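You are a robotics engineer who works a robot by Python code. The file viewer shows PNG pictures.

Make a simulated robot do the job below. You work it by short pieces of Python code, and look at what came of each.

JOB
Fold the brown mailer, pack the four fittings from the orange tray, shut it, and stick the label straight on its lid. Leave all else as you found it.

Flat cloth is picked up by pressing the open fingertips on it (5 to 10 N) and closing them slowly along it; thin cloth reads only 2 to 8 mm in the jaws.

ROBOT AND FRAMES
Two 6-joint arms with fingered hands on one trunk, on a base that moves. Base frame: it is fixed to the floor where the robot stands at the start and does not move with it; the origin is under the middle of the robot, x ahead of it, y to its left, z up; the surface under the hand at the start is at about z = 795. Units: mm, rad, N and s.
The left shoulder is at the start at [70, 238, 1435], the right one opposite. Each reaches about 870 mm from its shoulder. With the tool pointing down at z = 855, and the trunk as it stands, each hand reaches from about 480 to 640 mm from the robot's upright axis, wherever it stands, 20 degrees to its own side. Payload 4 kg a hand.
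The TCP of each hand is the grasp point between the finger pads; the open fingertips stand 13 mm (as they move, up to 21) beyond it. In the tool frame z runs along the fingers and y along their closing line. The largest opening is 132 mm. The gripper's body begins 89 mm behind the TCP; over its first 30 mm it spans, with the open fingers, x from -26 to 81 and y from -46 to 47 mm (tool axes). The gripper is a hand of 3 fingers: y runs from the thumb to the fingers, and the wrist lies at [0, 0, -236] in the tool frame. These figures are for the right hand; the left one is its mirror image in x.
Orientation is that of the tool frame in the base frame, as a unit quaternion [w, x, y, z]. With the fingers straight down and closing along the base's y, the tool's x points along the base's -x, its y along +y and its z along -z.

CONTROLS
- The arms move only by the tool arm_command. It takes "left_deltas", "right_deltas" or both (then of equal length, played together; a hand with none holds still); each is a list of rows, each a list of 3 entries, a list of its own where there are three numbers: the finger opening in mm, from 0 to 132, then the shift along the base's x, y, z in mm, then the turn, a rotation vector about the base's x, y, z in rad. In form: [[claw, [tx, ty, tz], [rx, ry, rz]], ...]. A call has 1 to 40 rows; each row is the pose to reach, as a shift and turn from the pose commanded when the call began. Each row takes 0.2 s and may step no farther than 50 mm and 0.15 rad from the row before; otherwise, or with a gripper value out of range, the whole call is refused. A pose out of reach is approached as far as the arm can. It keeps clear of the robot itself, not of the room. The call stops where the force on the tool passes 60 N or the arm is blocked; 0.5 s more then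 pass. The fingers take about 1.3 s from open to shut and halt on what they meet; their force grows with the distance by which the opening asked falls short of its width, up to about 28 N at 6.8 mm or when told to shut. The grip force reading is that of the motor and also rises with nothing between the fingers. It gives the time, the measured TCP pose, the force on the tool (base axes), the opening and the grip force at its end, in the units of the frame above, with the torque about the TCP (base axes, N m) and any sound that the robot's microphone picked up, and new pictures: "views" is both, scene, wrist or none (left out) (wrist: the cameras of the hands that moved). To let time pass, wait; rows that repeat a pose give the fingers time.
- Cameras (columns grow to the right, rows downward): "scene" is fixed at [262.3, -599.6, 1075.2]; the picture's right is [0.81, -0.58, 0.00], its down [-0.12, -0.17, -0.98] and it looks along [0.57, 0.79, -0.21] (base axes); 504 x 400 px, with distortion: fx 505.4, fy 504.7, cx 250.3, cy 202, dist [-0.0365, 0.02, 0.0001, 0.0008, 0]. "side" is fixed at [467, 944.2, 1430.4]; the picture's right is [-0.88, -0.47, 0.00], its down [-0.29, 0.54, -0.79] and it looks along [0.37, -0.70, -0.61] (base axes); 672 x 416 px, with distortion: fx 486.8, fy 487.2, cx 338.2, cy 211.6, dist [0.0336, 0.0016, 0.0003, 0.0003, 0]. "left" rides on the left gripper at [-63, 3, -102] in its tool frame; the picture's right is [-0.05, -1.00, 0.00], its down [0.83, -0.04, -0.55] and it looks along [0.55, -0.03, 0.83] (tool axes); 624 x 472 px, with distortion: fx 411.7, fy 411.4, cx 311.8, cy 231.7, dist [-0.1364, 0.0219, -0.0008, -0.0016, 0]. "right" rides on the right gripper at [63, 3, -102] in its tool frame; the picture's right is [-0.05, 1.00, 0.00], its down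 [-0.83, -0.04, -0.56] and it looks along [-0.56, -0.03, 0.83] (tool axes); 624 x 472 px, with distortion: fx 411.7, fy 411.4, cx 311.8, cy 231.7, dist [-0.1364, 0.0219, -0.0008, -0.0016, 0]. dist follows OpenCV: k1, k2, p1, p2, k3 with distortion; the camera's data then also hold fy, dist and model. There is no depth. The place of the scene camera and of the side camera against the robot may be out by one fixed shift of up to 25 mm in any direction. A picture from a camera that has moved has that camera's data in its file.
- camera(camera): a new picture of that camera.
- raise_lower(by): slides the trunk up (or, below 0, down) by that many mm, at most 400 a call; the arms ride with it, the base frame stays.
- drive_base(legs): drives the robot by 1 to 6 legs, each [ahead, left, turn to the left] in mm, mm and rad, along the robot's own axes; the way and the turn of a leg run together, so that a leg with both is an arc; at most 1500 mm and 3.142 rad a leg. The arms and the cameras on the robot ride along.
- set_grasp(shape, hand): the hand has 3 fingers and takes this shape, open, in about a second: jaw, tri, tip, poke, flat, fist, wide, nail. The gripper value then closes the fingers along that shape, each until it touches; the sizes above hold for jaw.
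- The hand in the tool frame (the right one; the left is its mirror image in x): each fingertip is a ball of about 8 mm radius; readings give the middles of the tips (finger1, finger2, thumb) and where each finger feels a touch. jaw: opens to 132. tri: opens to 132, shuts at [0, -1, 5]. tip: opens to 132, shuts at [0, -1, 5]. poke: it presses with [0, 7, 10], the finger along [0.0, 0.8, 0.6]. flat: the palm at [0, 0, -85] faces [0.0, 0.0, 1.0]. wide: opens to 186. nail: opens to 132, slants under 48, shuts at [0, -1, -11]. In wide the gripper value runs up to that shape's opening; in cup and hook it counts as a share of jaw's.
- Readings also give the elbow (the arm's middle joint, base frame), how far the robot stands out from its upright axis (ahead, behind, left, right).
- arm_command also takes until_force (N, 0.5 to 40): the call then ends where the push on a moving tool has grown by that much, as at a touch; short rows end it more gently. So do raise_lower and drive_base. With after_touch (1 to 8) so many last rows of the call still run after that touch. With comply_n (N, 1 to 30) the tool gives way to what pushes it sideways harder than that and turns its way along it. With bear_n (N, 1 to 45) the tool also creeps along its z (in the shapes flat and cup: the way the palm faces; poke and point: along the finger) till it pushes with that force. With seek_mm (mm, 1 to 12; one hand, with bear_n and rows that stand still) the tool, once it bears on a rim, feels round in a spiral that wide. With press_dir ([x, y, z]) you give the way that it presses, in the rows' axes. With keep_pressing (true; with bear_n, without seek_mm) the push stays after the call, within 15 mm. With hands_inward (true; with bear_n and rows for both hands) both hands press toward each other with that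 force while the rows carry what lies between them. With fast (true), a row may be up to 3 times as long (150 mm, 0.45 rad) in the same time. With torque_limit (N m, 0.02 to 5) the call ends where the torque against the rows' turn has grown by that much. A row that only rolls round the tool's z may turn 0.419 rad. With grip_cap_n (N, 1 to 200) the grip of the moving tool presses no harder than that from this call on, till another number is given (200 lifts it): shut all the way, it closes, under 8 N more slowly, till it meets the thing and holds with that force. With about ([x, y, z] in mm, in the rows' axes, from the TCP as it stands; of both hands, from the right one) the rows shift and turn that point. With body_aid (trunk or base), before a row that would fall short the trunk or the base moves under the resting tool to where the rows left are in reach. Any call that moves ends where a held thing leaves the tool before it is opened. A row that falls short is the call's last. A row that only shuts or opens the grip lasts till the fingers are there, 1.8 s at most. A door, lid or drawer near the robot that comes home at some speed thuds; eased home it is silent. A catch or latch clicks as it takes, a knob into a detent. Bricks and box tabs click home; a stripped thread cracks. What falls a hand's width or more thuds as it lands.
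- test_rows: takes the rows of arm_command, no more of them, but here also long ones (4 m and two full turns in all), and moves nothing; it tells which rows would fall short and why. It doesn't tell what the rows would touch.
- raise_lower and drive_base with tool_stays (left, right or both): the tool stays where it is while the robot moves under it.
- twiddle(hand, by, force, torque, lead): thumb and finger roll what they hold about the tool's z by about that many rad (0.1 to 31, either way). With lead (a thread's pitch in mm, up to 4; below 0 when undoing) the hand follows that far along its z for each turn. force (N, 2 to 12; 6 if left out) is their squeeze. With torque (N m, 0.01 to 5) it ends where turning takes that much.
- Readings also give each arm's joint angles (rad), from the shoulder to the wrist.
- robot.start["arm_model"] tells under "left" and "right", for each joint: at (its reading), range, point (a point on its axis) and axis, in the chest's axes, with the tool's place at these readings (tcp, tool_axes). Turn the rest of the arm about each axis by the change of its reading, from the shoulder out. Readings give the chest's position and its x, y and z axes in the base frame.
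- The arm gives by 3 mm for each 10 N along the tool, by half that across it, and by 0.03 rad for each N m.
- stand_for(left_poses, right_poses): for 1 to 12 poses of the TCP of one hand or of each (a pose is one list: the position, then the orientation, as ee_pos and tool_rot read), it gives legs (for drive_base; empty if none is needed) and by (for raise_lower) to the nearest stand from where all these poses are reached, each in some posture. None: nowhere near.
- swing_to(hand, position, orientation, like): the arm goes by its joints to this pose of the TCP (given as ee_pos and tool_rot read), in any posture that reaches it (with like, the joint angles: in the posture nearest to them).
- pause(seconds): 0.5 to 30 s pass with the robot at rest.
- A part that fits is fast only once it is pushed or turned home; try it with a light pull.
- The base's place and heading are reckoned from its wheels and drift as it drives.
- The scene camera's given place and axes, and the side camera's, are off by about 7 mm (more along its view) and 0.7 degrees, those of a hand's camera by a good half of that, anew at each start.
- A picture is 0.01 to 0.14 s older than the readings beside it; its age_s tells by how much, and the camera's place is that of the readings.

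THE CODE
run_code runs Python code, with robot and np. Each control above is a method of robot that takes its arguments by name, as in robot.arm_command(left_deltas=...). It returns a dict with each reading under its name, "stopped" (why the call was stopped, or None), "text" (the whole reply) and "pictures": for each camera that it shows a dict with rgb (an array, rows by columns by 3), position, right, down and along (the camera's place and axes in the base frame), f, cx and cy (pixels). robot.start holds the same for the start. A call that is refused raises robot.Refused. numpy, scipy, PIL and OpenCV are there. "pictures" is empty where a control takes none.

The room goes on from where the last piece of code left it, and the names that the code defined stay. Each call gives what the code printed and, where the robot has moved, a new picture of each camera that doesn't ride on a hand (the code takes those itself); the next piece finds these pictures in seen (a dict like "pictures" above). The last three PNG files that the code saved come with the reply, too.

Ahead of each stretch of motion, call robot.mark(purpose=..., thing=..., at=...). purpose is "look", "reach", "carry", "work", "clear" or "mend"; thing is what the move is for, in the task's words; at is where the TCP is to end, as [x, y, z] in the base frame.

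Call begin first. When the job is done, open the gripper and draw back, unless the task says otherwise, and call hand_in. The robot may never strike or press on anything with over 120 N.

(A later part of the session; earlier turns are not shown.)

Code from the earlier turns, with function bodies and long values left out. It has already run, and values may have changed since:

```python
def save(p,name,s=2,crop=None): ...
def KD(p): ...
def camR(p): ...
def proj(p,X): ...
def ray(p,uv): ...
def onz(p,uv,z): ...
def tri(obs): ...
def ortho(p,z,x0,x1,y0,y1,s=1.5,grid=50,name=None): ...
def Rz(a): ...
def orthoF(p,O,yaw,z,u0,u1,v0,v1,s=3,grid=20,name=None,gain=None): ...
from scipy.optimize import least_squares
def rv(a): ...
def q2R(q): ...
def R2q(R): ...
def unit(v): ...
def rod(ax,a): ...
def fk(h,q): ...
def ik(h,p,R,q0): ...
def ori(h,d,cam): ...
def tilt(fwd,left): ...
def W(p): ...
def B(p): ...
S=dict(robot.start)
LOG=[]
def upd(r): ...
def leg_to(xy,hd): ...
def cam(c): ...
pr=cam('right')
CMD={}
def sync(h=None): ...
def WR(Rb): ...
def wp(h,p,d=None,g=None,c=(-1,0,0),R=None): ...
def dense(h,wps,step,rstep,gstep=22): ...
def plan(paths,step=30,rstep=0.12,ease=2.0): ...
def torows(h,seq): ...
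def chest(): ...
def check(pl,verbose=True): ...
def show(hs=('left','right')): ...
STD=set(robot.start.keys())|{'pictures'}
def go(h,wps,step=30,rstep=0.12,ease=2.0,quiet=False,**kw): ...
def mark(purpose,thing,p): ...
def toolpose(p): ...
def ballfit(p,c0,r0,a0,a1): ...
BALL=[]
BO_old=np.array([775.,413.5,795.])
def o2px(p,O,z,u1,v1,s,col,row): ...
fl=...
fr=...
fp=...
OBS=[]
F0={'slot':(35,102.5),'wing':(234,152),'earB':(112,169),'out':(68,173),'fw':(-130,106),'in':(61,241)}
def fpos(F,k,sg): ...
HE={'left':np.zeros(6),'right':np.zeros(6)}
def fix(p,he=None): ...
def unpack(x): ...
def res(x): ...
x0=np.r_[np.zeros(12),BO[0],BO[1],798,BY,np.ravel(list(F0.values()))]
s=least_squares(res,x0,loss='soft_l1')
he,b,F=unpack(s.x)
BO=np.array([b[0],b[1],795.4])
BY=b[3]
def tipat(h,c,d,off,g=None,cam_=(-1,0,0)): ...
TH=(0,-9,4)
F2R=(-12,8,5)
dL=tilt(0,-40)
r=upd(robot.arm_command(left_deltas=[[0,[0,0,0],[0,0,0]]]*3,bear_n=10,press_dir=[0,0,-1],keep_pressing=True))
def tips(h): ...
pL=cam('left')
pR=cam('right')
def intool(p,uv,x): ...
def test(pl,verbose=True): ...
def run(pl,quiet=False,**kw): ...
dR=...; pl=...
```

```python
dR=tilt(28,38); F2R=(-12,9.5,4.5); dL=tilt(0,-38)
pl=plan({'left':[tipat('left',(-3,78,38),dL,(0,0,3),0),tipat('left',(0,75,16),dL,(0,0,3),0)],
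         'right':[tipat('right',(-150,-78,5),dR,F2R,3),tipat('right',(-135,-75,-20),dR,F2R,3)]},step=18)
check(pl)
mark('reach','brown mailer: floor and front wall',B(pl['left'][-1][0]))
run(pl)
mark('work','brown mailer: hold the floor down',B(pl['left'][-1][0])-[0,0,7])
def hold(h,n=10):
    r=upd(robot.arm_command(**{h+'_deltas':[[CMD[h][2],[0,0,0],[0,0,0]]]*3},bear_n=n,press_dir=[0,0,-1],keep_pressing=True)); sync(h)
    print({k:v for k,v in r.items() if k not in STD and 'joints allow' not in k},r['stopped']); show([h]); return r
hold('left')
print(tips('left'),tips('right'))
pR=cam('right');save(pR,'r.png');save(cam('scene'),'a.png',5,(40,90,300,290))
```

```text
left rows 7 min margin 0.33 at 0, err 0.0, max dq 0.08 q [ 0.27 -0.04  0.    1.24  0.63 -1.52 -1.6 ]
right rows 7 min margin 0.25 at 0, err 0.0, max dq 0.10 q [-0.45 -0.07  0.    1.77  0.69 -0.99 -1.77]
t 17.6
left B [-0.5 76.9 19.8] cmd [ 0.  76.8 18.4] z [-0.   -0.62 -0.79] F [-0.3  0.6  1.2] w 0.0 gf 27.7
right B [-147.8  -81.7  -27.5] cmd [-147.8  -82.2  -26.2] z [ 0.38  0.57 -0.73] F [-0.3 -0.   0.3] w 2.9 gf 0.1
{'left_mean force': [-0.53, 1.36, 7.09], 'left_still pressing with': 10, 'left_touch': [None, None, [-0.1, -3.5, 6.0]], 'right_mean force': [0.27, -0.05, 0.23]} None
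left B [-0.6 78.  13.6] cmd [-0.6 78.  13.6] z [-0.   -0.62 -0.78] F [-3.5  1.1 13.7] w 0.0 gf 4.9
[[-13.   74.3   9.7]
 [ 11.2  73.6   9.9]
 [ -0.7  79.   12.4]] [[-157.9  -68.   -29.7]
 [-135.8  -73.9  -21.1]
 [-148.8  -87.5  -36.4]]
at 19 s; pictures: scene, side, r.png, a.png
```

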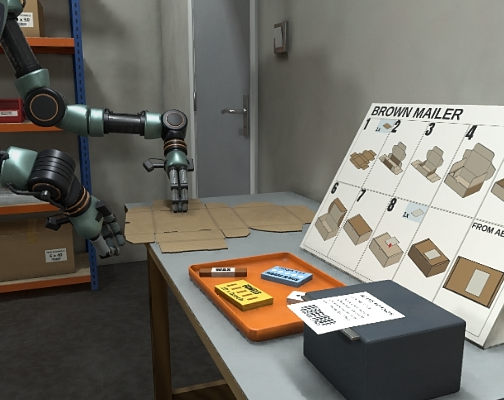

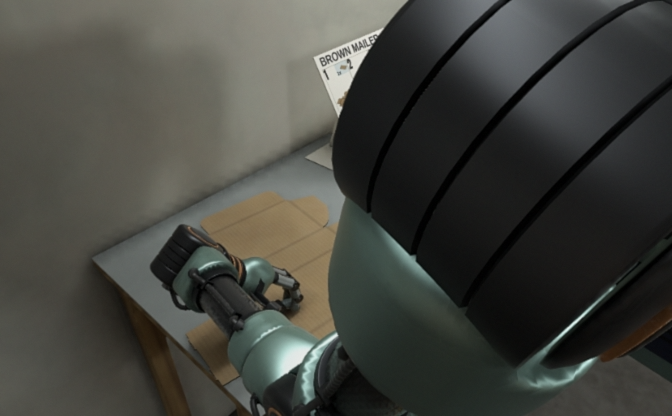

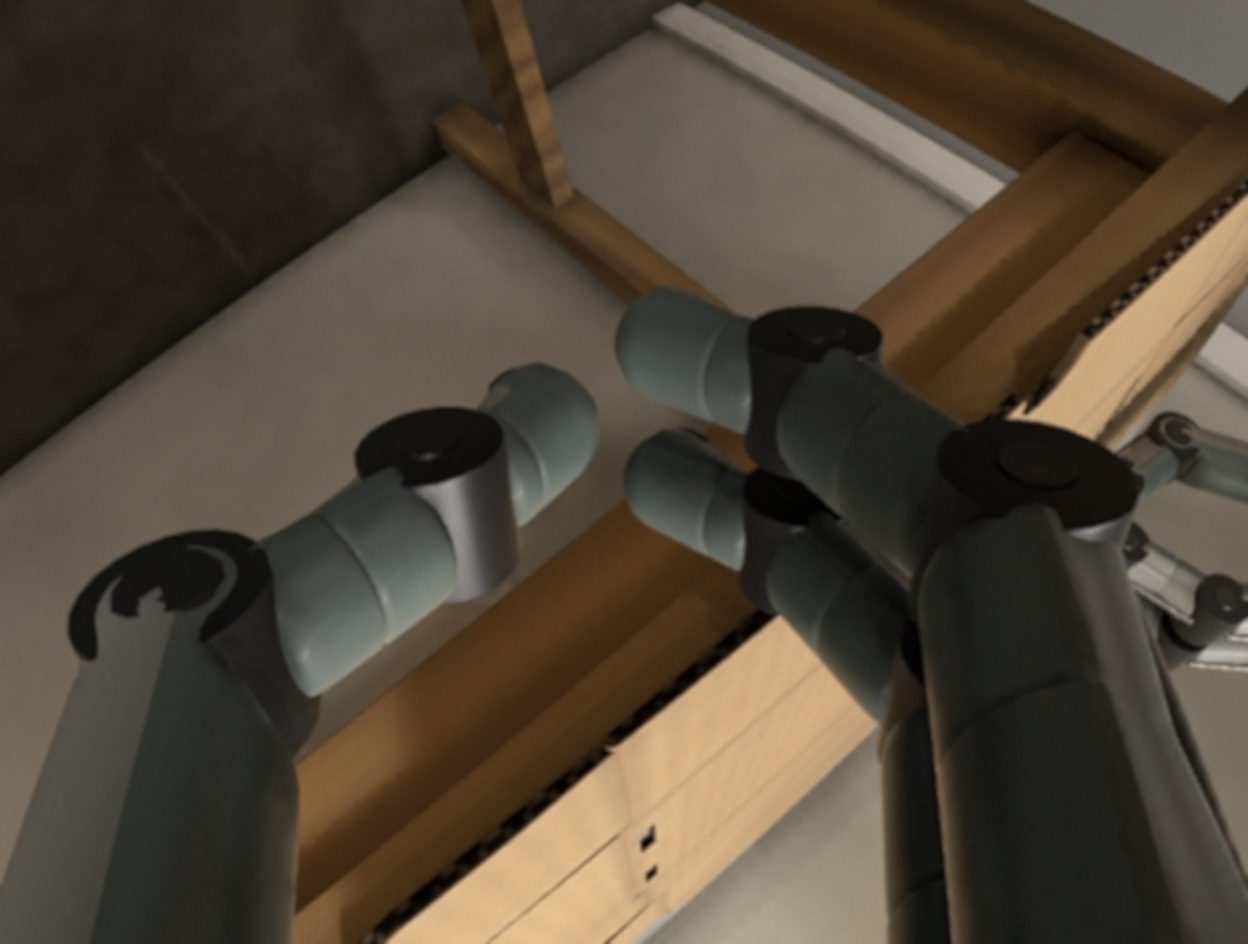

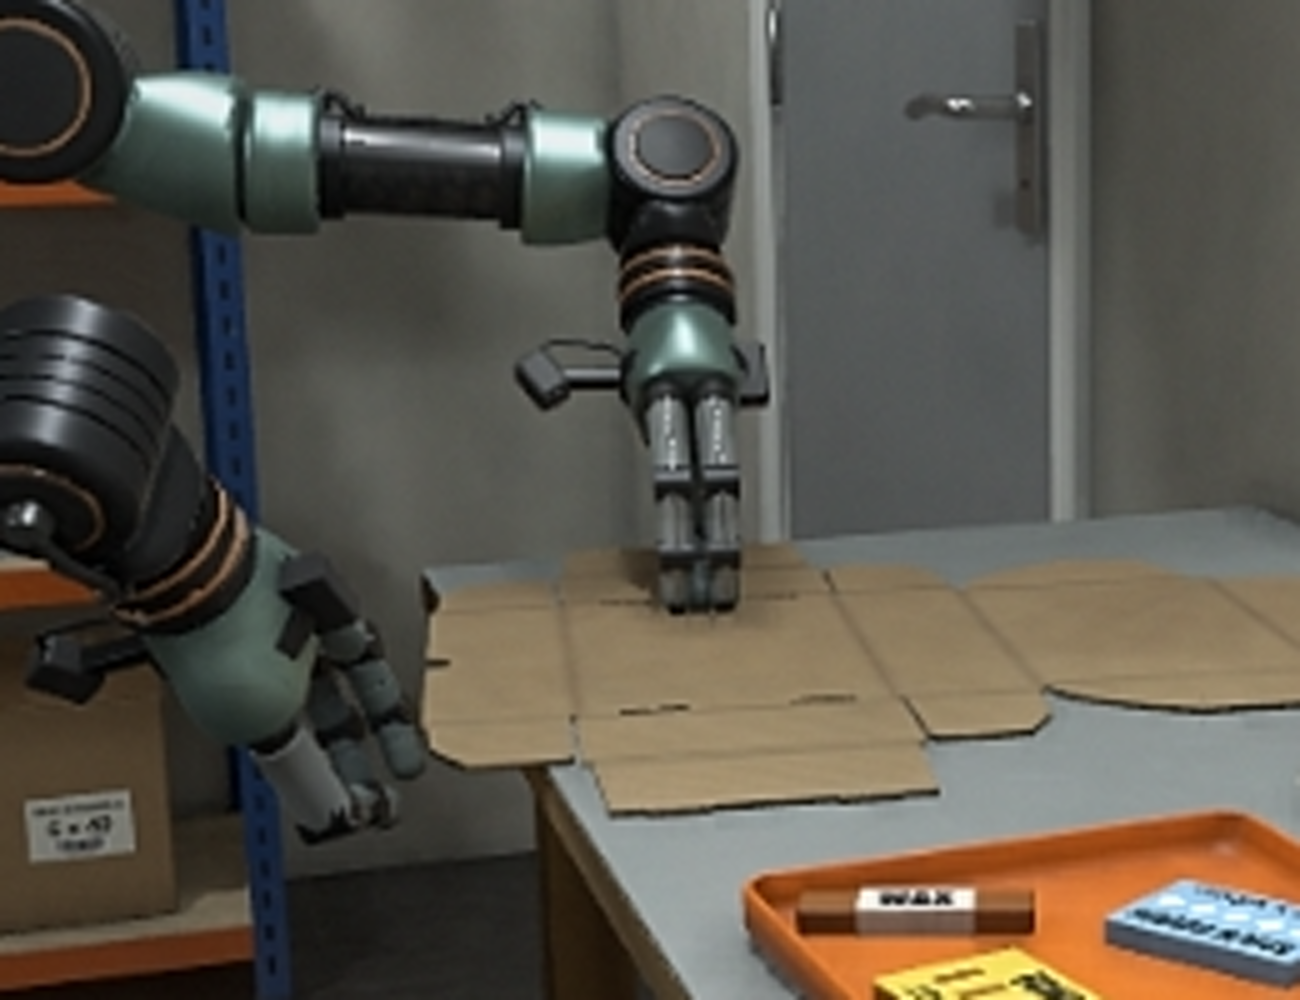

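```python
A=66.5
def fw(th,l=48,off=9.5):
    t=np.radians(th); return (-A-l*np.cos(t)-off*np.sin(t), 1.5+l*np.sin(t)-off*np.cos(t))
pts=[(-129.5,-5),(-124,10),(-112,27),(-95,40),fw(90),fw(106)]
wps=[tipat('right',(u,-75,z),dR,F2R,3) for u,z in pts]
mark('work','brown mailer: fold the front wall up',B(wps[-1][0]))
go('right',wps,step=9)
r=upd(robot.pause(seconds=0.5)); print(Rz(BY).T@r['right_contact_force'],{k:v for k,v in r.items() if k not in STD})
print(tips('right'))
pR=cam('right');save(pR,'r.png');save(cam('left'),'l.png');save(cam('scene'),'a.png',5,(40,90,300,290))
```

```text
right rows 15 min margin 0.32 at 9, err 0.0, max dq 0.03 q [-0.26 -0.08  0.    1.86  0.58 -1.21 -1.57]
stopped: None {'left_still pressing with': 10, 'left_touch': [None, None, [1.0, -2.9, 5.7]]}
t 22.1
right B [-76.8 -81.5  43.9] cmd [-75.2 -82.2  44. ] z [ 0.38  0.57 -0.73] F [ 0.8 -0.1 -0.5] w 2.6 gf 0.0
[-0.66917595  0.04694194  0.5       ] {'left_mean force': [-0.65, -0.28, 10.57], 'left_still pressing with': 10, 'left_touch': [None, None, [-0.5, -3.0, 5.8]], 'right_mean force': [-0.01, -0.24, 0.24]}
[[-85.3 -68.1  41.8]
 [-64.3 -73.8  49.5]
 [-76.2 -87.6  35.1]]
at 23 s; pictures: scene, side, r.png, l.png, a.png
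```

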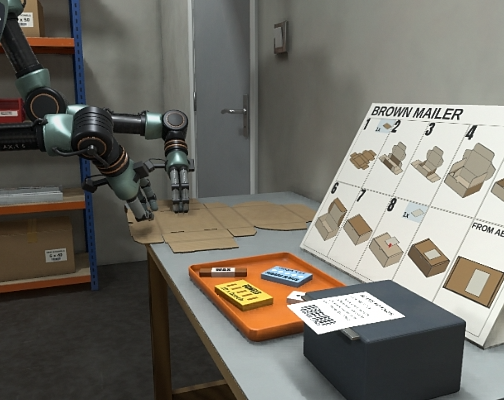

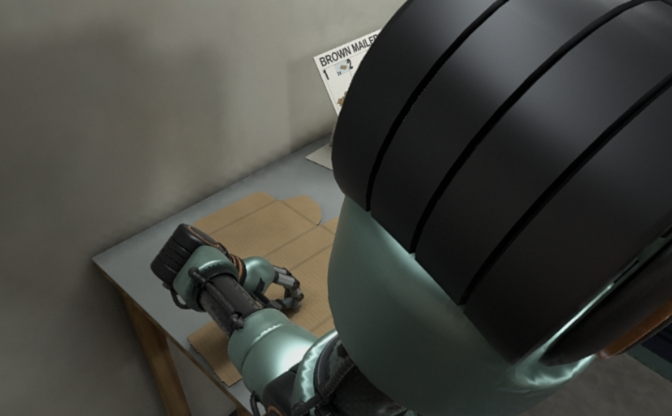

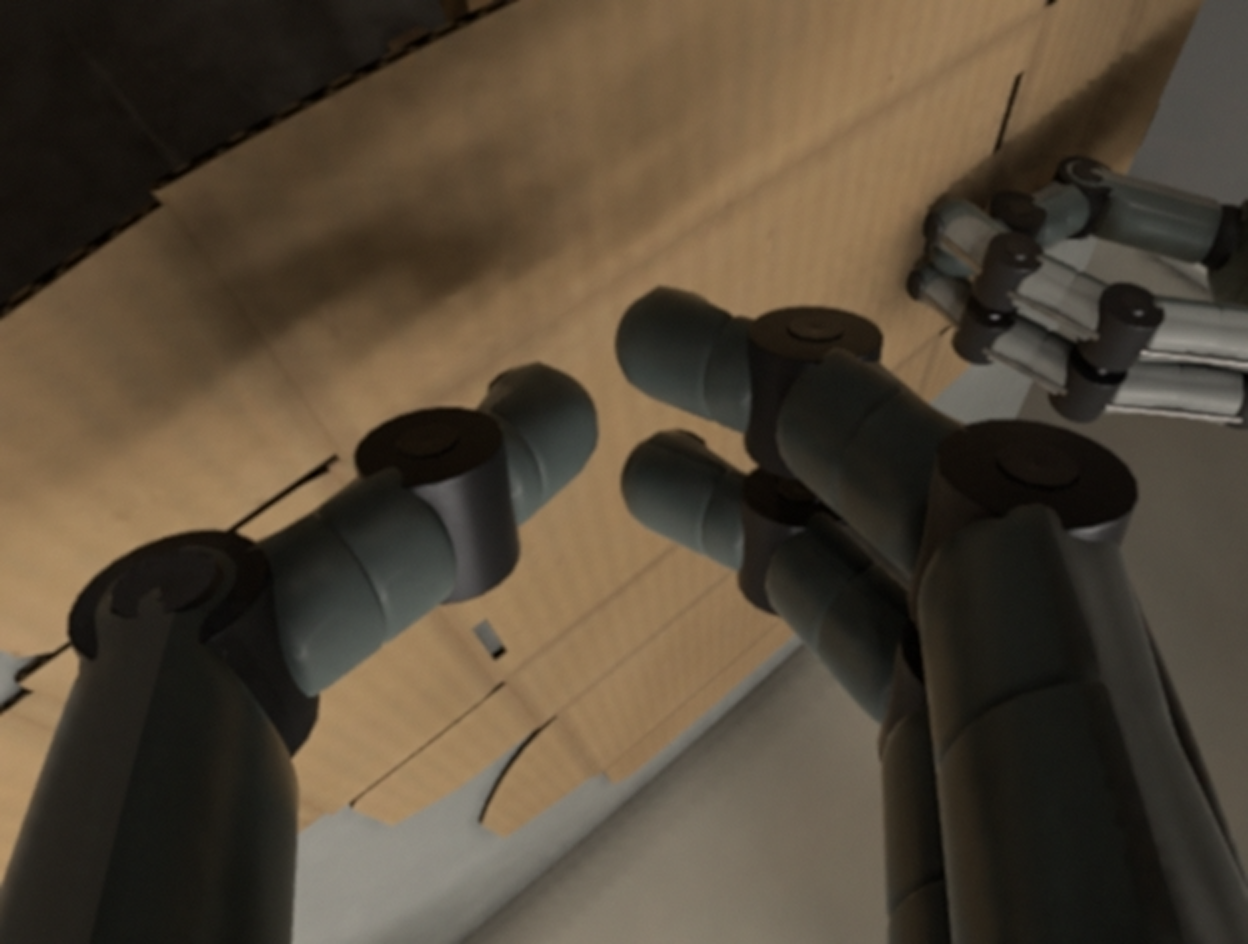

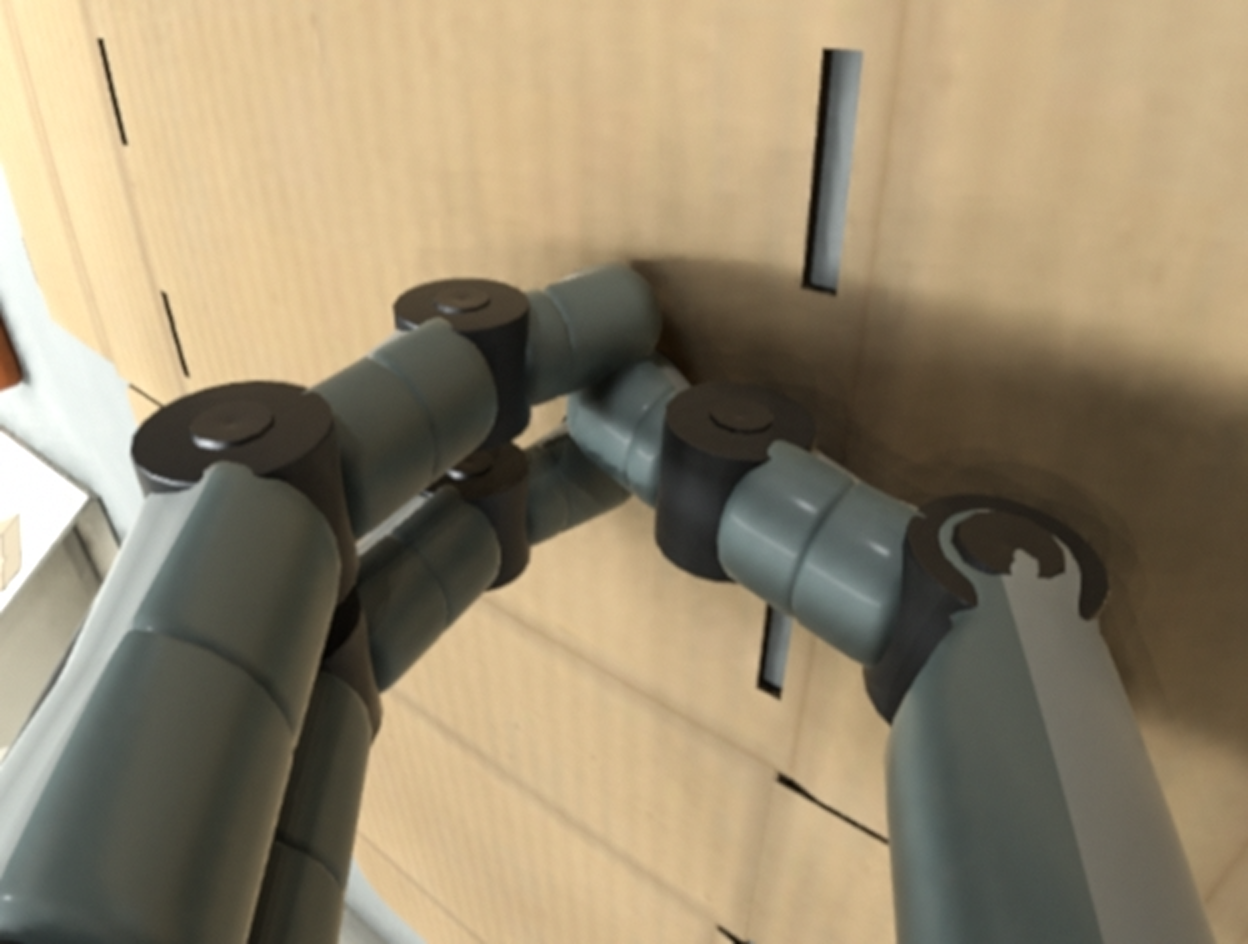

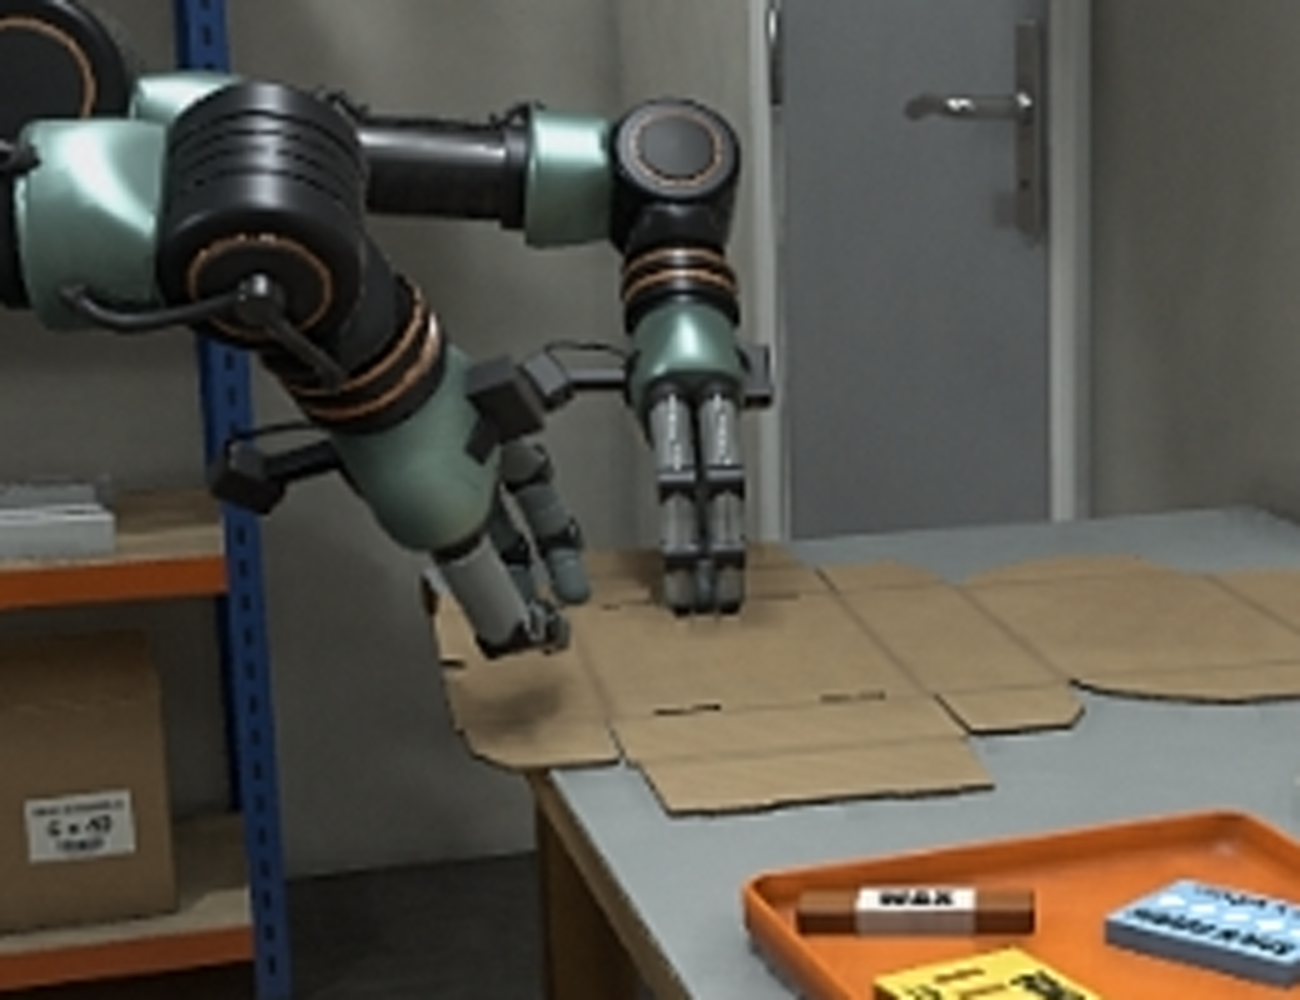

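```python
pL=LOG[-2]; assert pL['name']=='left'
orthoF(fix(pR),BO,BY,798.4,-150,250,-260,260,2.6,name='a.png',gain=(10,1.6));
orthoF(fix(pL),BO,BY,798.4,-150,250,-260,260,2.6,name='b.png',gain=(30,1.1));
orthoF(fix(LOG[2]),BO,BY,795.4,-170,100,-300,300,2.4,name='c.png',gain=(10,1.6)); print([p['name'] for p in LOG])
```

```text
['right', 'left', 'right', 'left', 'right', 'scene', 'right', 'scene', 'right', 'left', 'scene']
at 23 s; pictures: a.png, b.png, c.png
```

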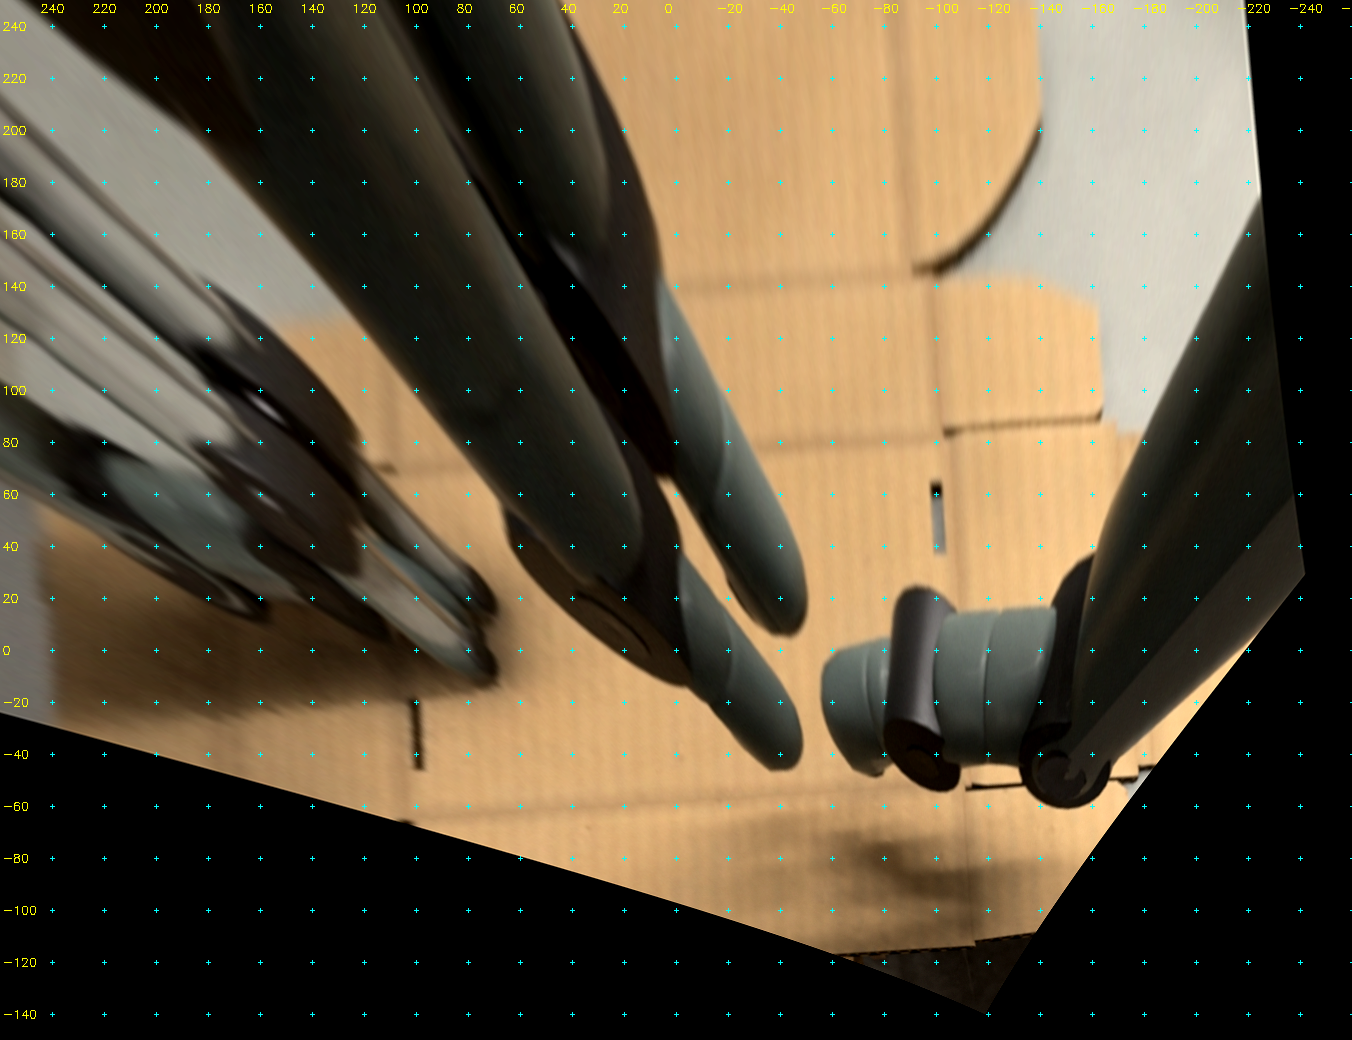

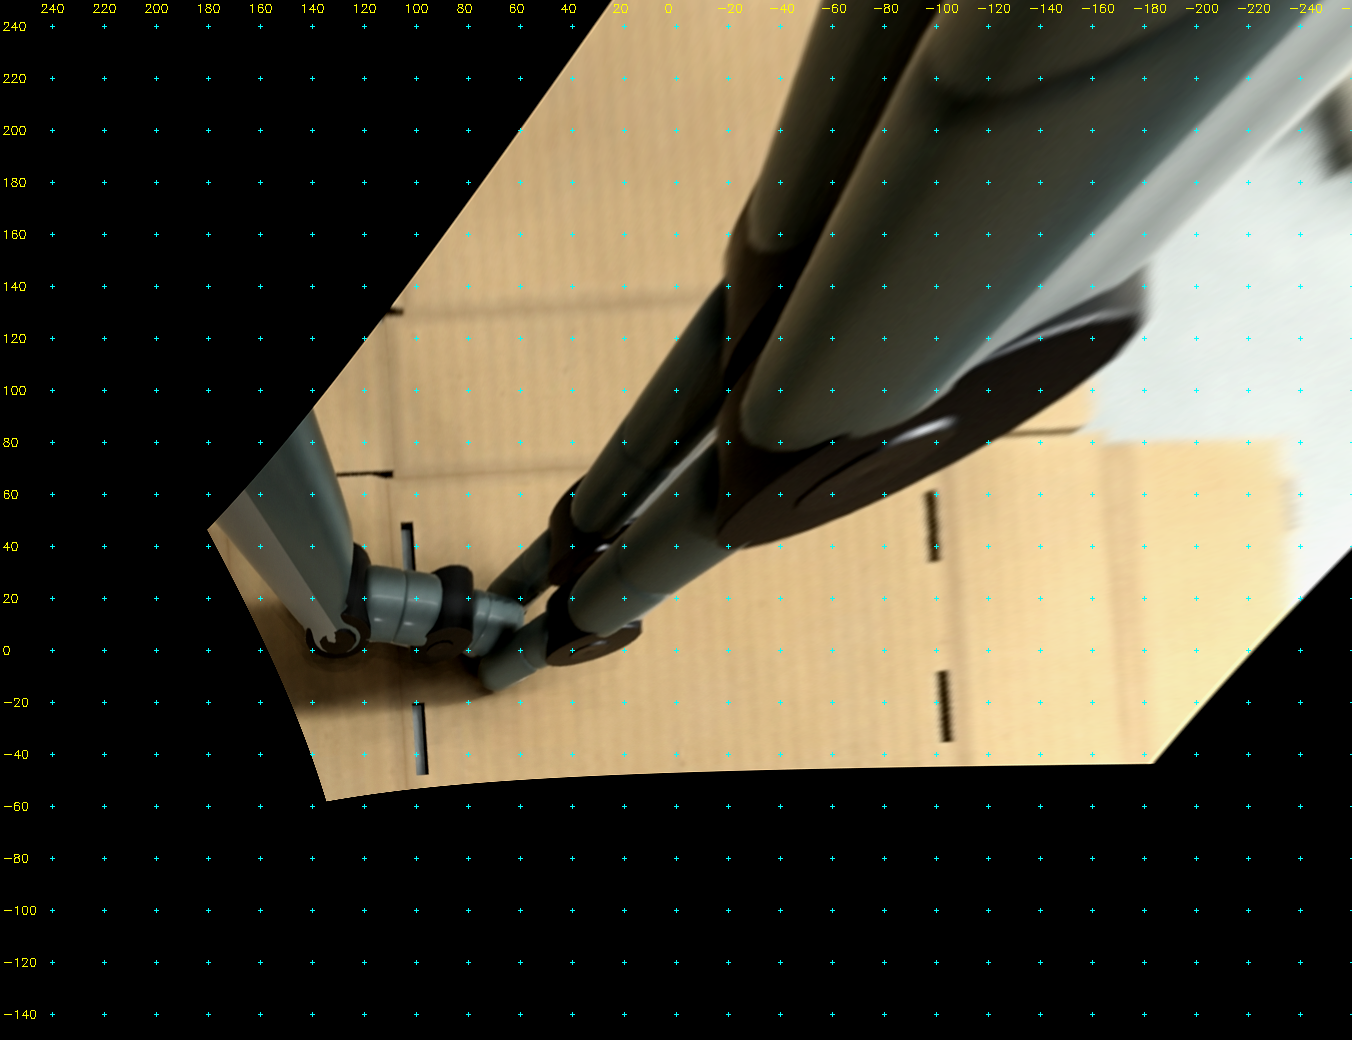

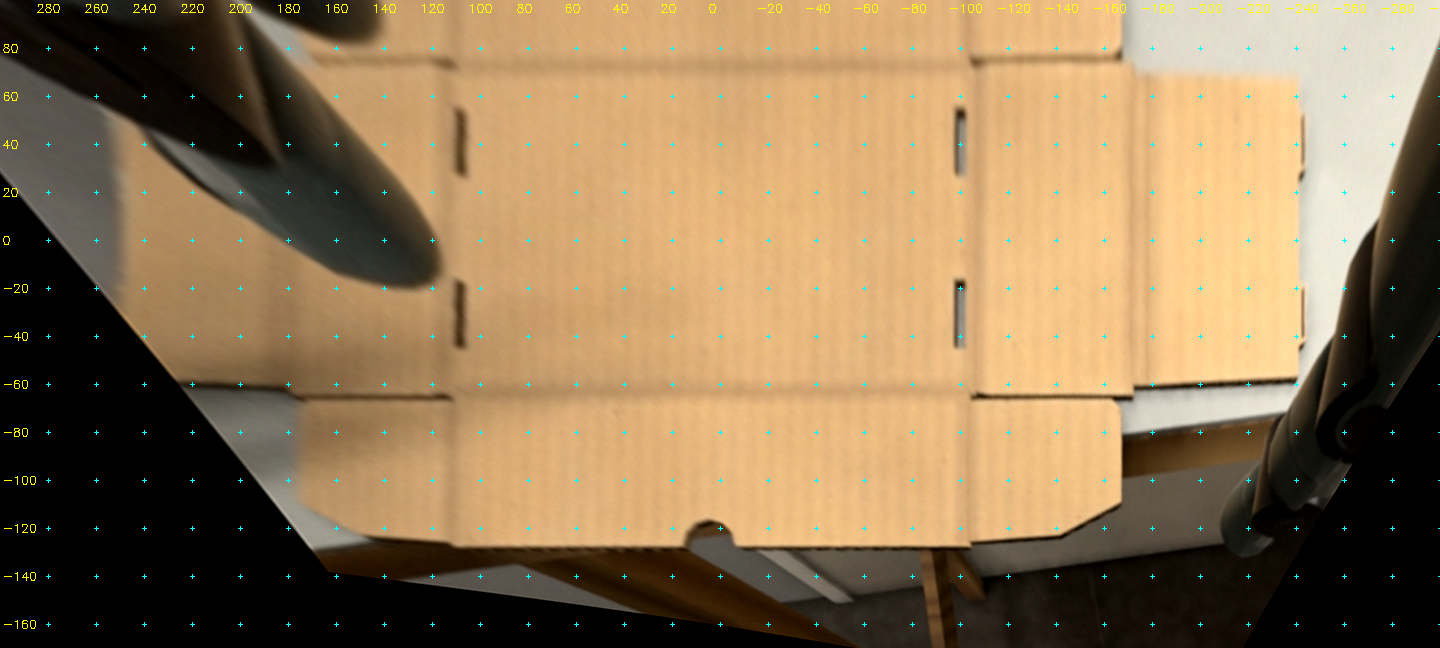

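```python
BO=W((7,-0.2,0)); BY+=np.radians(3.7)
THO=(0,-75.5,3.5)
dR=unit((0.68,0.68,-0.29))
pl=plan({'right':[wp('right',(-160,-85,48),unit((0.55,0.63,-0.55)),25),tipat('right',(-152,-98,-20),dR,THO,132),tipat('right',(-118,-85,-22),dR,THO,132)]},step=[25,25,10])
check(pl)
if test(pl):
    mark('mend','brown mailer: get the thumb under the front wall',B(pl['right'][-1][0]))
    hold('left',20)
    run(pl); print(tips('right'))
    pR=cam('right');save(pR,'r.png');save(cam('scene'),'a.png',5,(40,90,300,290))
```

```text
right rows 14 min margin 0.33 at 0, err 0.0, max dq 0.15 q [-0.46 -0.01  0.    1.68  1.49 -0.81 -2.06]
{'left_mean force': [-1.0, 1.45, 16.31], 'left_still pressing with': 20, 'left_touch': [None, None, [-0.6, -2.8, 6.5]], 'right_mean force': [-0.03, 0.13, -0.14]} None
left B [-1.3 78.  12.2] cmd [-1.3 78.  12.2] z [-0.04 -0.62 -0.78] F [-2.7  0.9 18.3] w 0.0 gf 4.7
stopped: None {'left_still pressing with': 20, 'left_touch': [[-10.0, 0.9, 11.7], None, [0.6, -2.3, 6.2]]}
t 27.3
right B [-121.6  -57.9   46.1] cmd [-120.4  -57.8   48.5] z [ 0.68  0.68 -0.29] F [ 0.1  0.  -0.5] w 130.8 gf 0.0
[[-126.7  -17.9  109.3]
 [-109.6  -33.2  116. ]
 [-118.2  -84.6  -24. ]]
at 27 s; pictures: scene, side, r.png, a.png
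```

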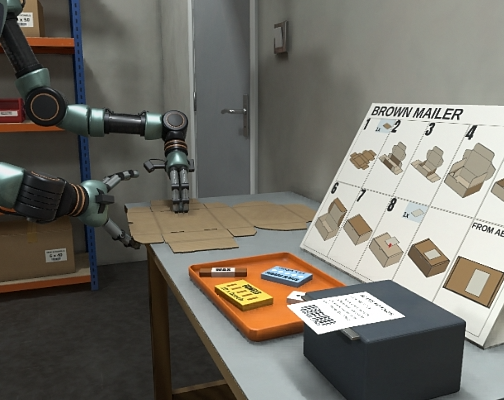

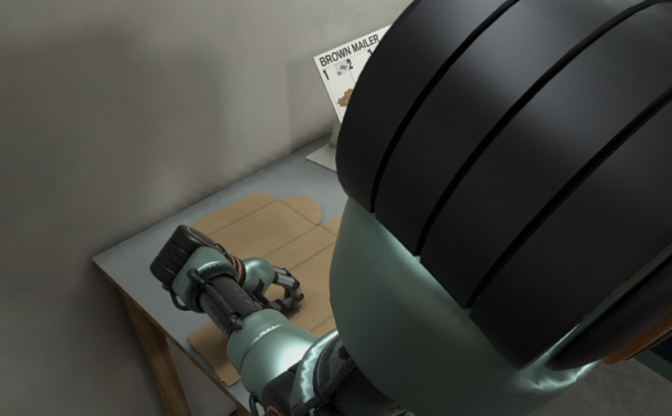

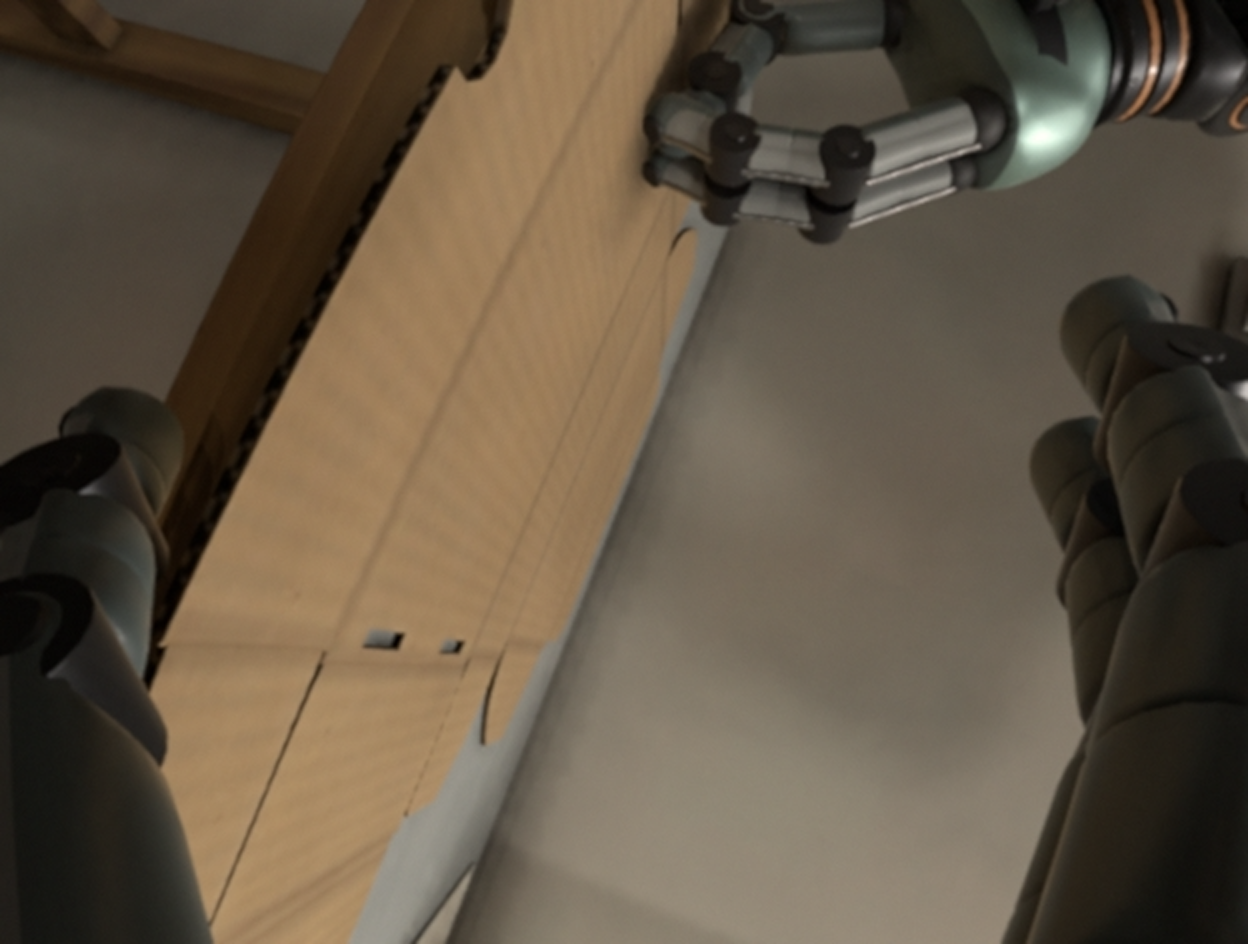

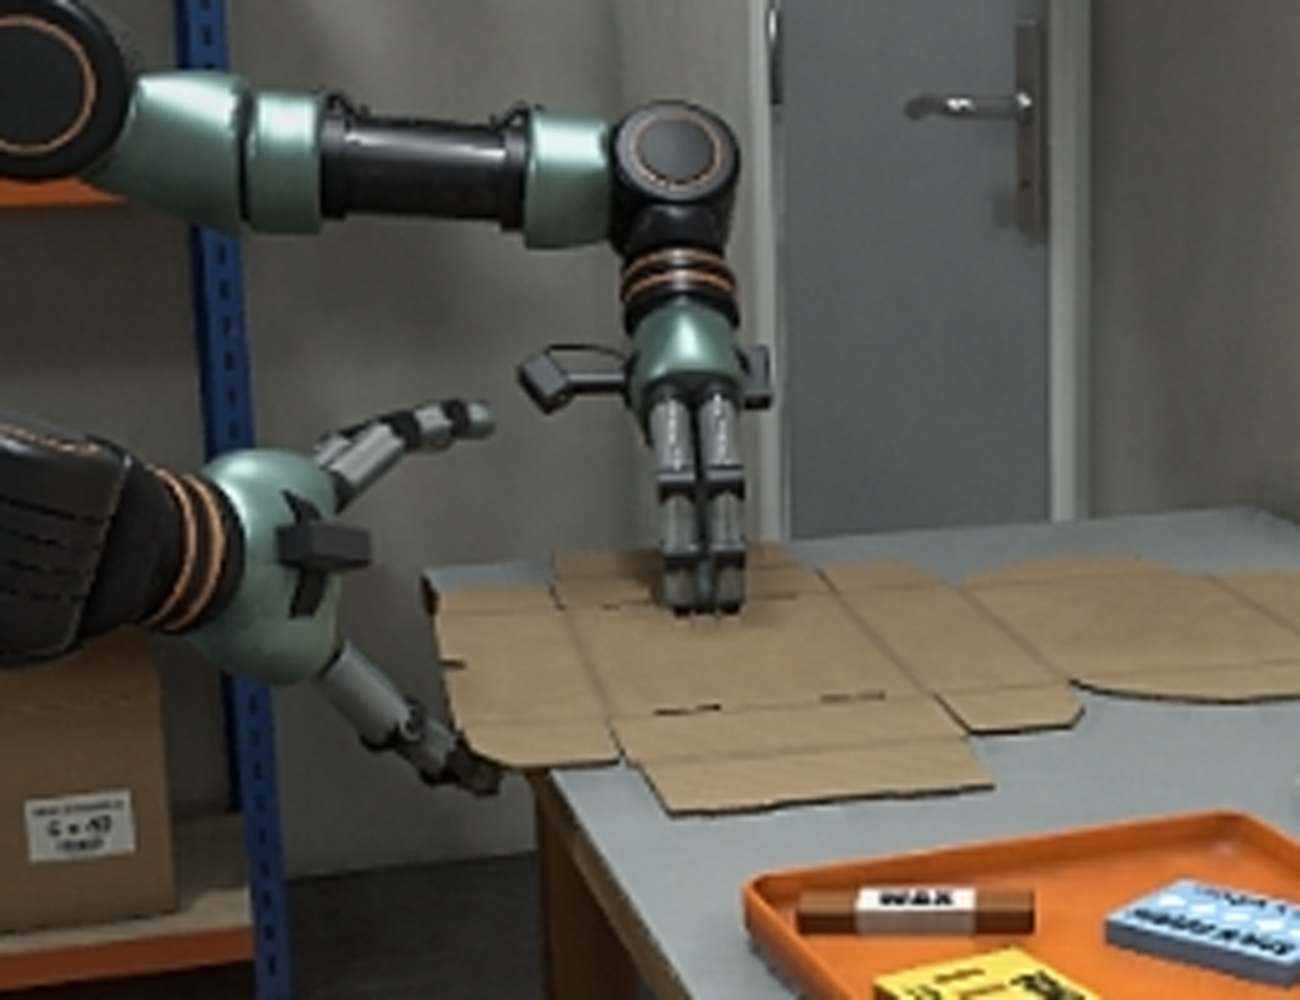

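```python
def force(h,sec=0.5):
    r=upd(robot.pause(seconds=sec)); f=Rz(BY).T@r[h+'_mean force']; print(h,'mean F',f.round(2),'touch',r.get(h+'_touch')); return f
wps=[tipat('right',c,dR,THO,132) for c in [(-117,-82,0),(-113,-72,18),(-104,-60,32)]]
mark('work','brown mailer: fold the front wall up',B(wps[-1][0]))
pl=plan({'right':wps},step=6); check(pl)
pl['right']+= [pl['right'][-1]]*3
r=run(pl,until_force=8); print(tips('right'))
pR=cam('right');save(pR,'r.png');save(cam('scene'),'a.png',5,(40,90,300,290))
```

```text
right rows 13 min margin 0.30 at 12, err 0.0, max dq 0.03 q [-0.49 -0.11  0.    1.87  1.25 -0.86 -1.85]
stopped: None {'left_mean force': [0.47, 1.95, 19.75], 'left_still pressing with': 20, 'left_touch': [[-10.8, 1.2, 11.1], None, [-0.3, -3.2, 5.9]], 'right_mean force': [-4.32, -2.11, -3.62], 'right_touch': [None, None, [-4.5, -70.6, 1.8]]}
t 31.0
right B [-109.1  -33.2  100.5] cmd [-106.4  -32.8  102.5] z [ 0.68  0.67 -0.3 ] F [-4.  -2.1 -4.4] w 131.5 gf 0.1
[[-113.5    6.9  163.7]
 [ -96.3   -8.5  170.2]
 [-106.9  -60.6   30. ]]
at 31 s; pictures: scene, side, r.png, a.png
```

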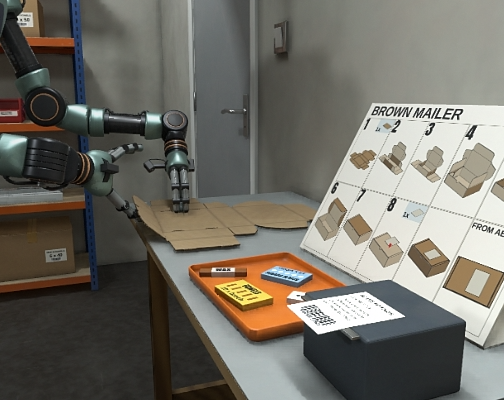

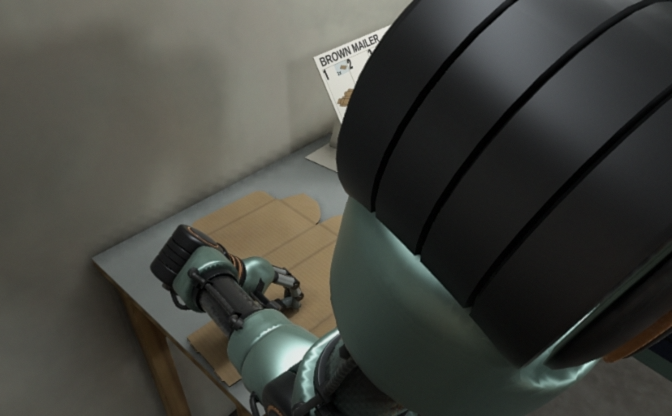

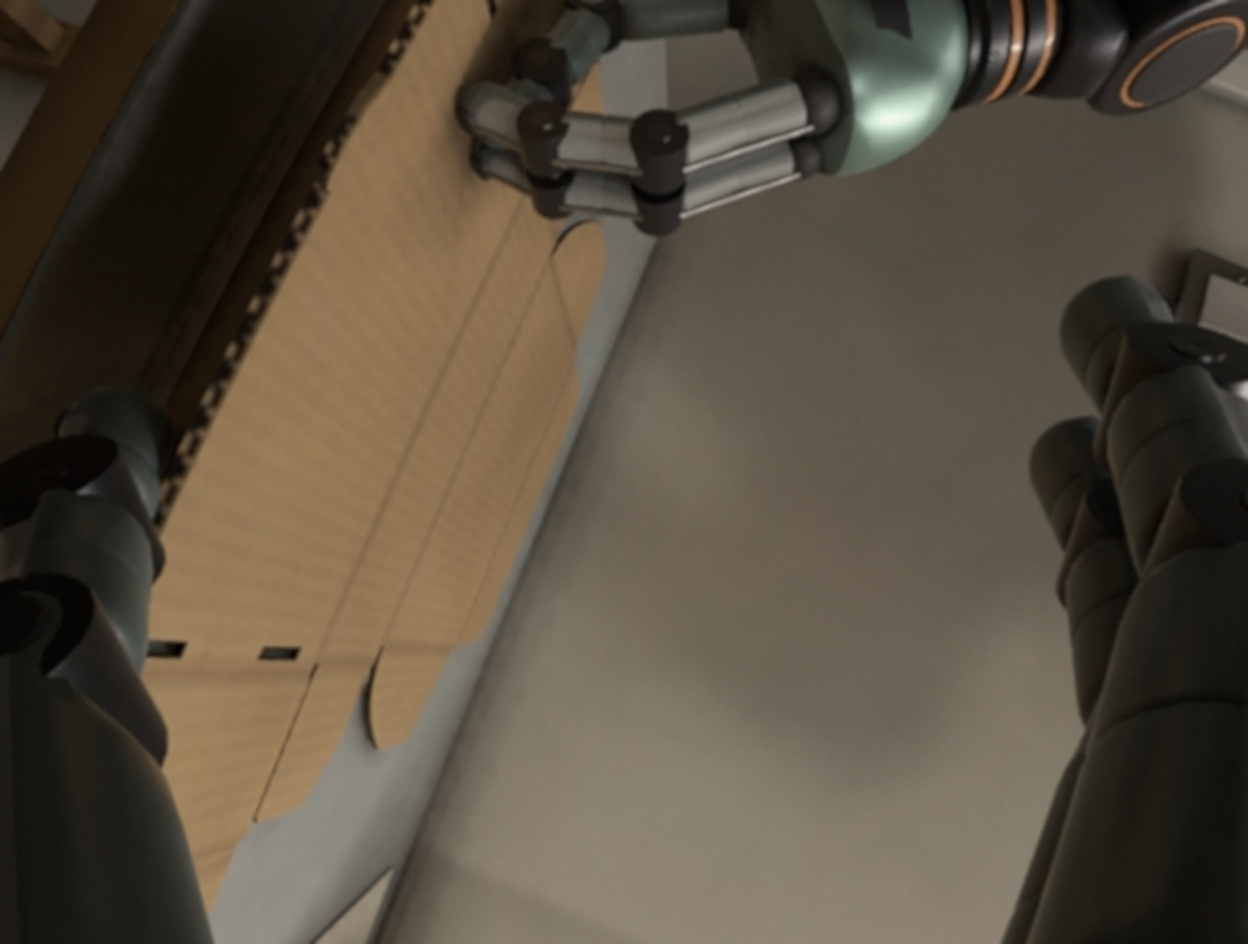

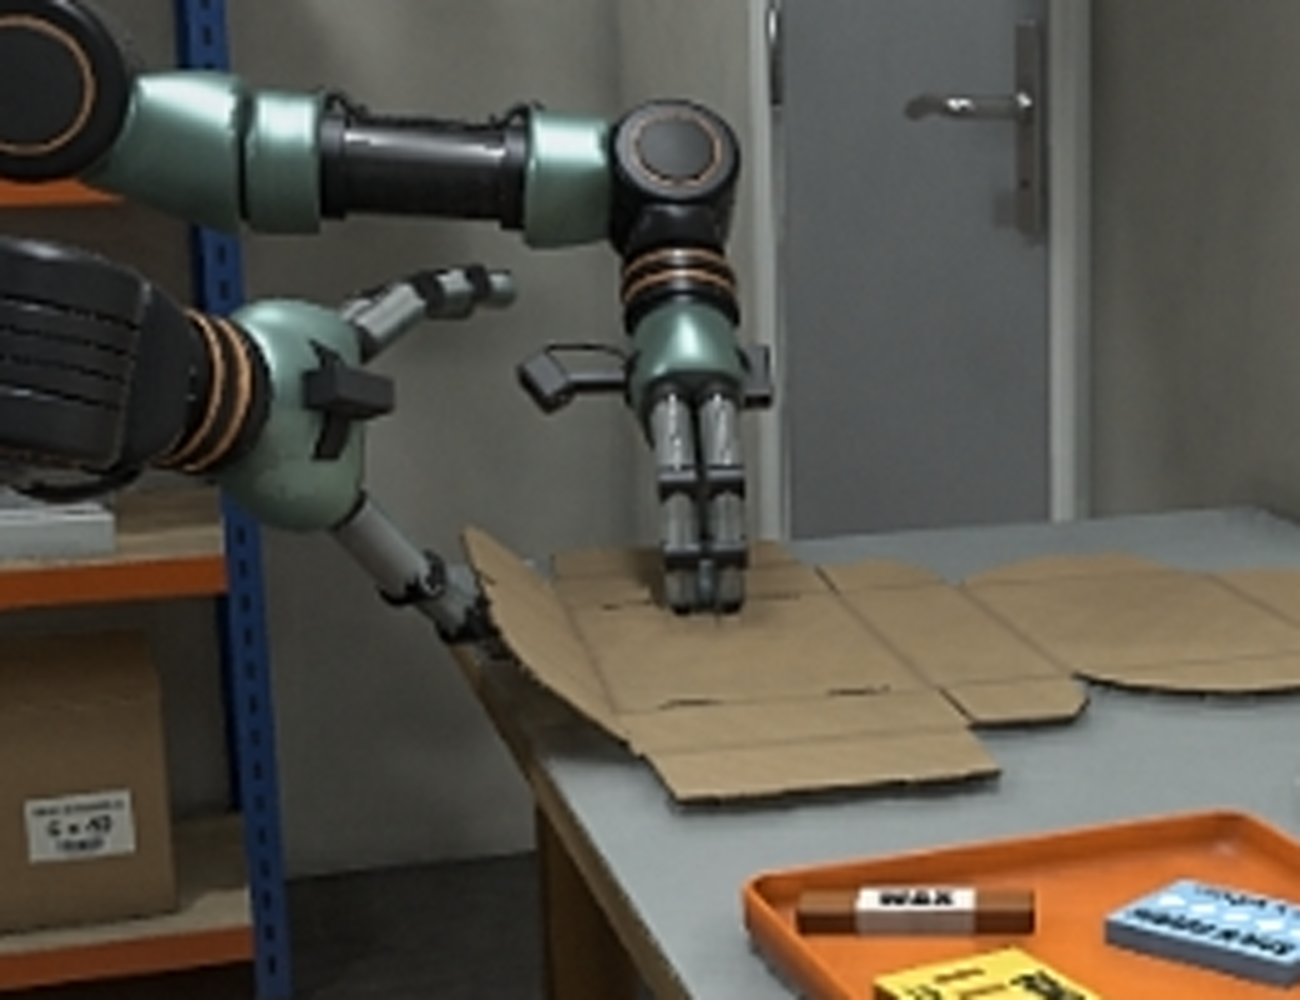

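```python
dR2=unit((0.55,0.76,-0.34))
def fwp(th,v,d=dR2,l=49): u,z=fw(th,l,10.5); return tipat('right',(u,v,z),d,THO,132)
wps=[fwp(70,-42,unit(dR+dR2)),fwp(90,-28),fwp(112,-25)]
pl=plan({'right':wps},step=7); check(pl)
pl['right']+= [pl['right'][-1]]*2
mark('work','brown mailer: fold the front wall up',B(wps[-1][0]))
r=run(pl); print(tips('right'))
pR=cam('right');save(pR,'r.png');save(cam('scene'),'a.png',5,(40,90,300,290));save(cam('left'),'l.png')
```

```text
right rows 12 min margin 0.22 at 9, err 0.0, max dq 0.04 q [-0.28 -0.18  0.    1.81  1.02 -1.07 -1.66]
right hand would fall short: row 9, 10, 11, 12, 13, 14 (row 9: the arm would meet the robot's body; short by 5.0 mm and 0.0 rad; the last pose is in reach with the trunk moved by 50.0 mm; with body_aid the robot looks for a place from which the rows are in reach)
right 
Traceback (most recent call last):
  File "code22", line 8, in <module>
    r=run(pl); print(tips('right'))
  File "code16", line 13, in run
    if not test(pl): raise Exception('not in reach')
                     ^^^^^^^^^^^^^^^^^^^^^^^^^^^^^^^
Exception: not in reach
at 31 s; pictures: scene, side
```

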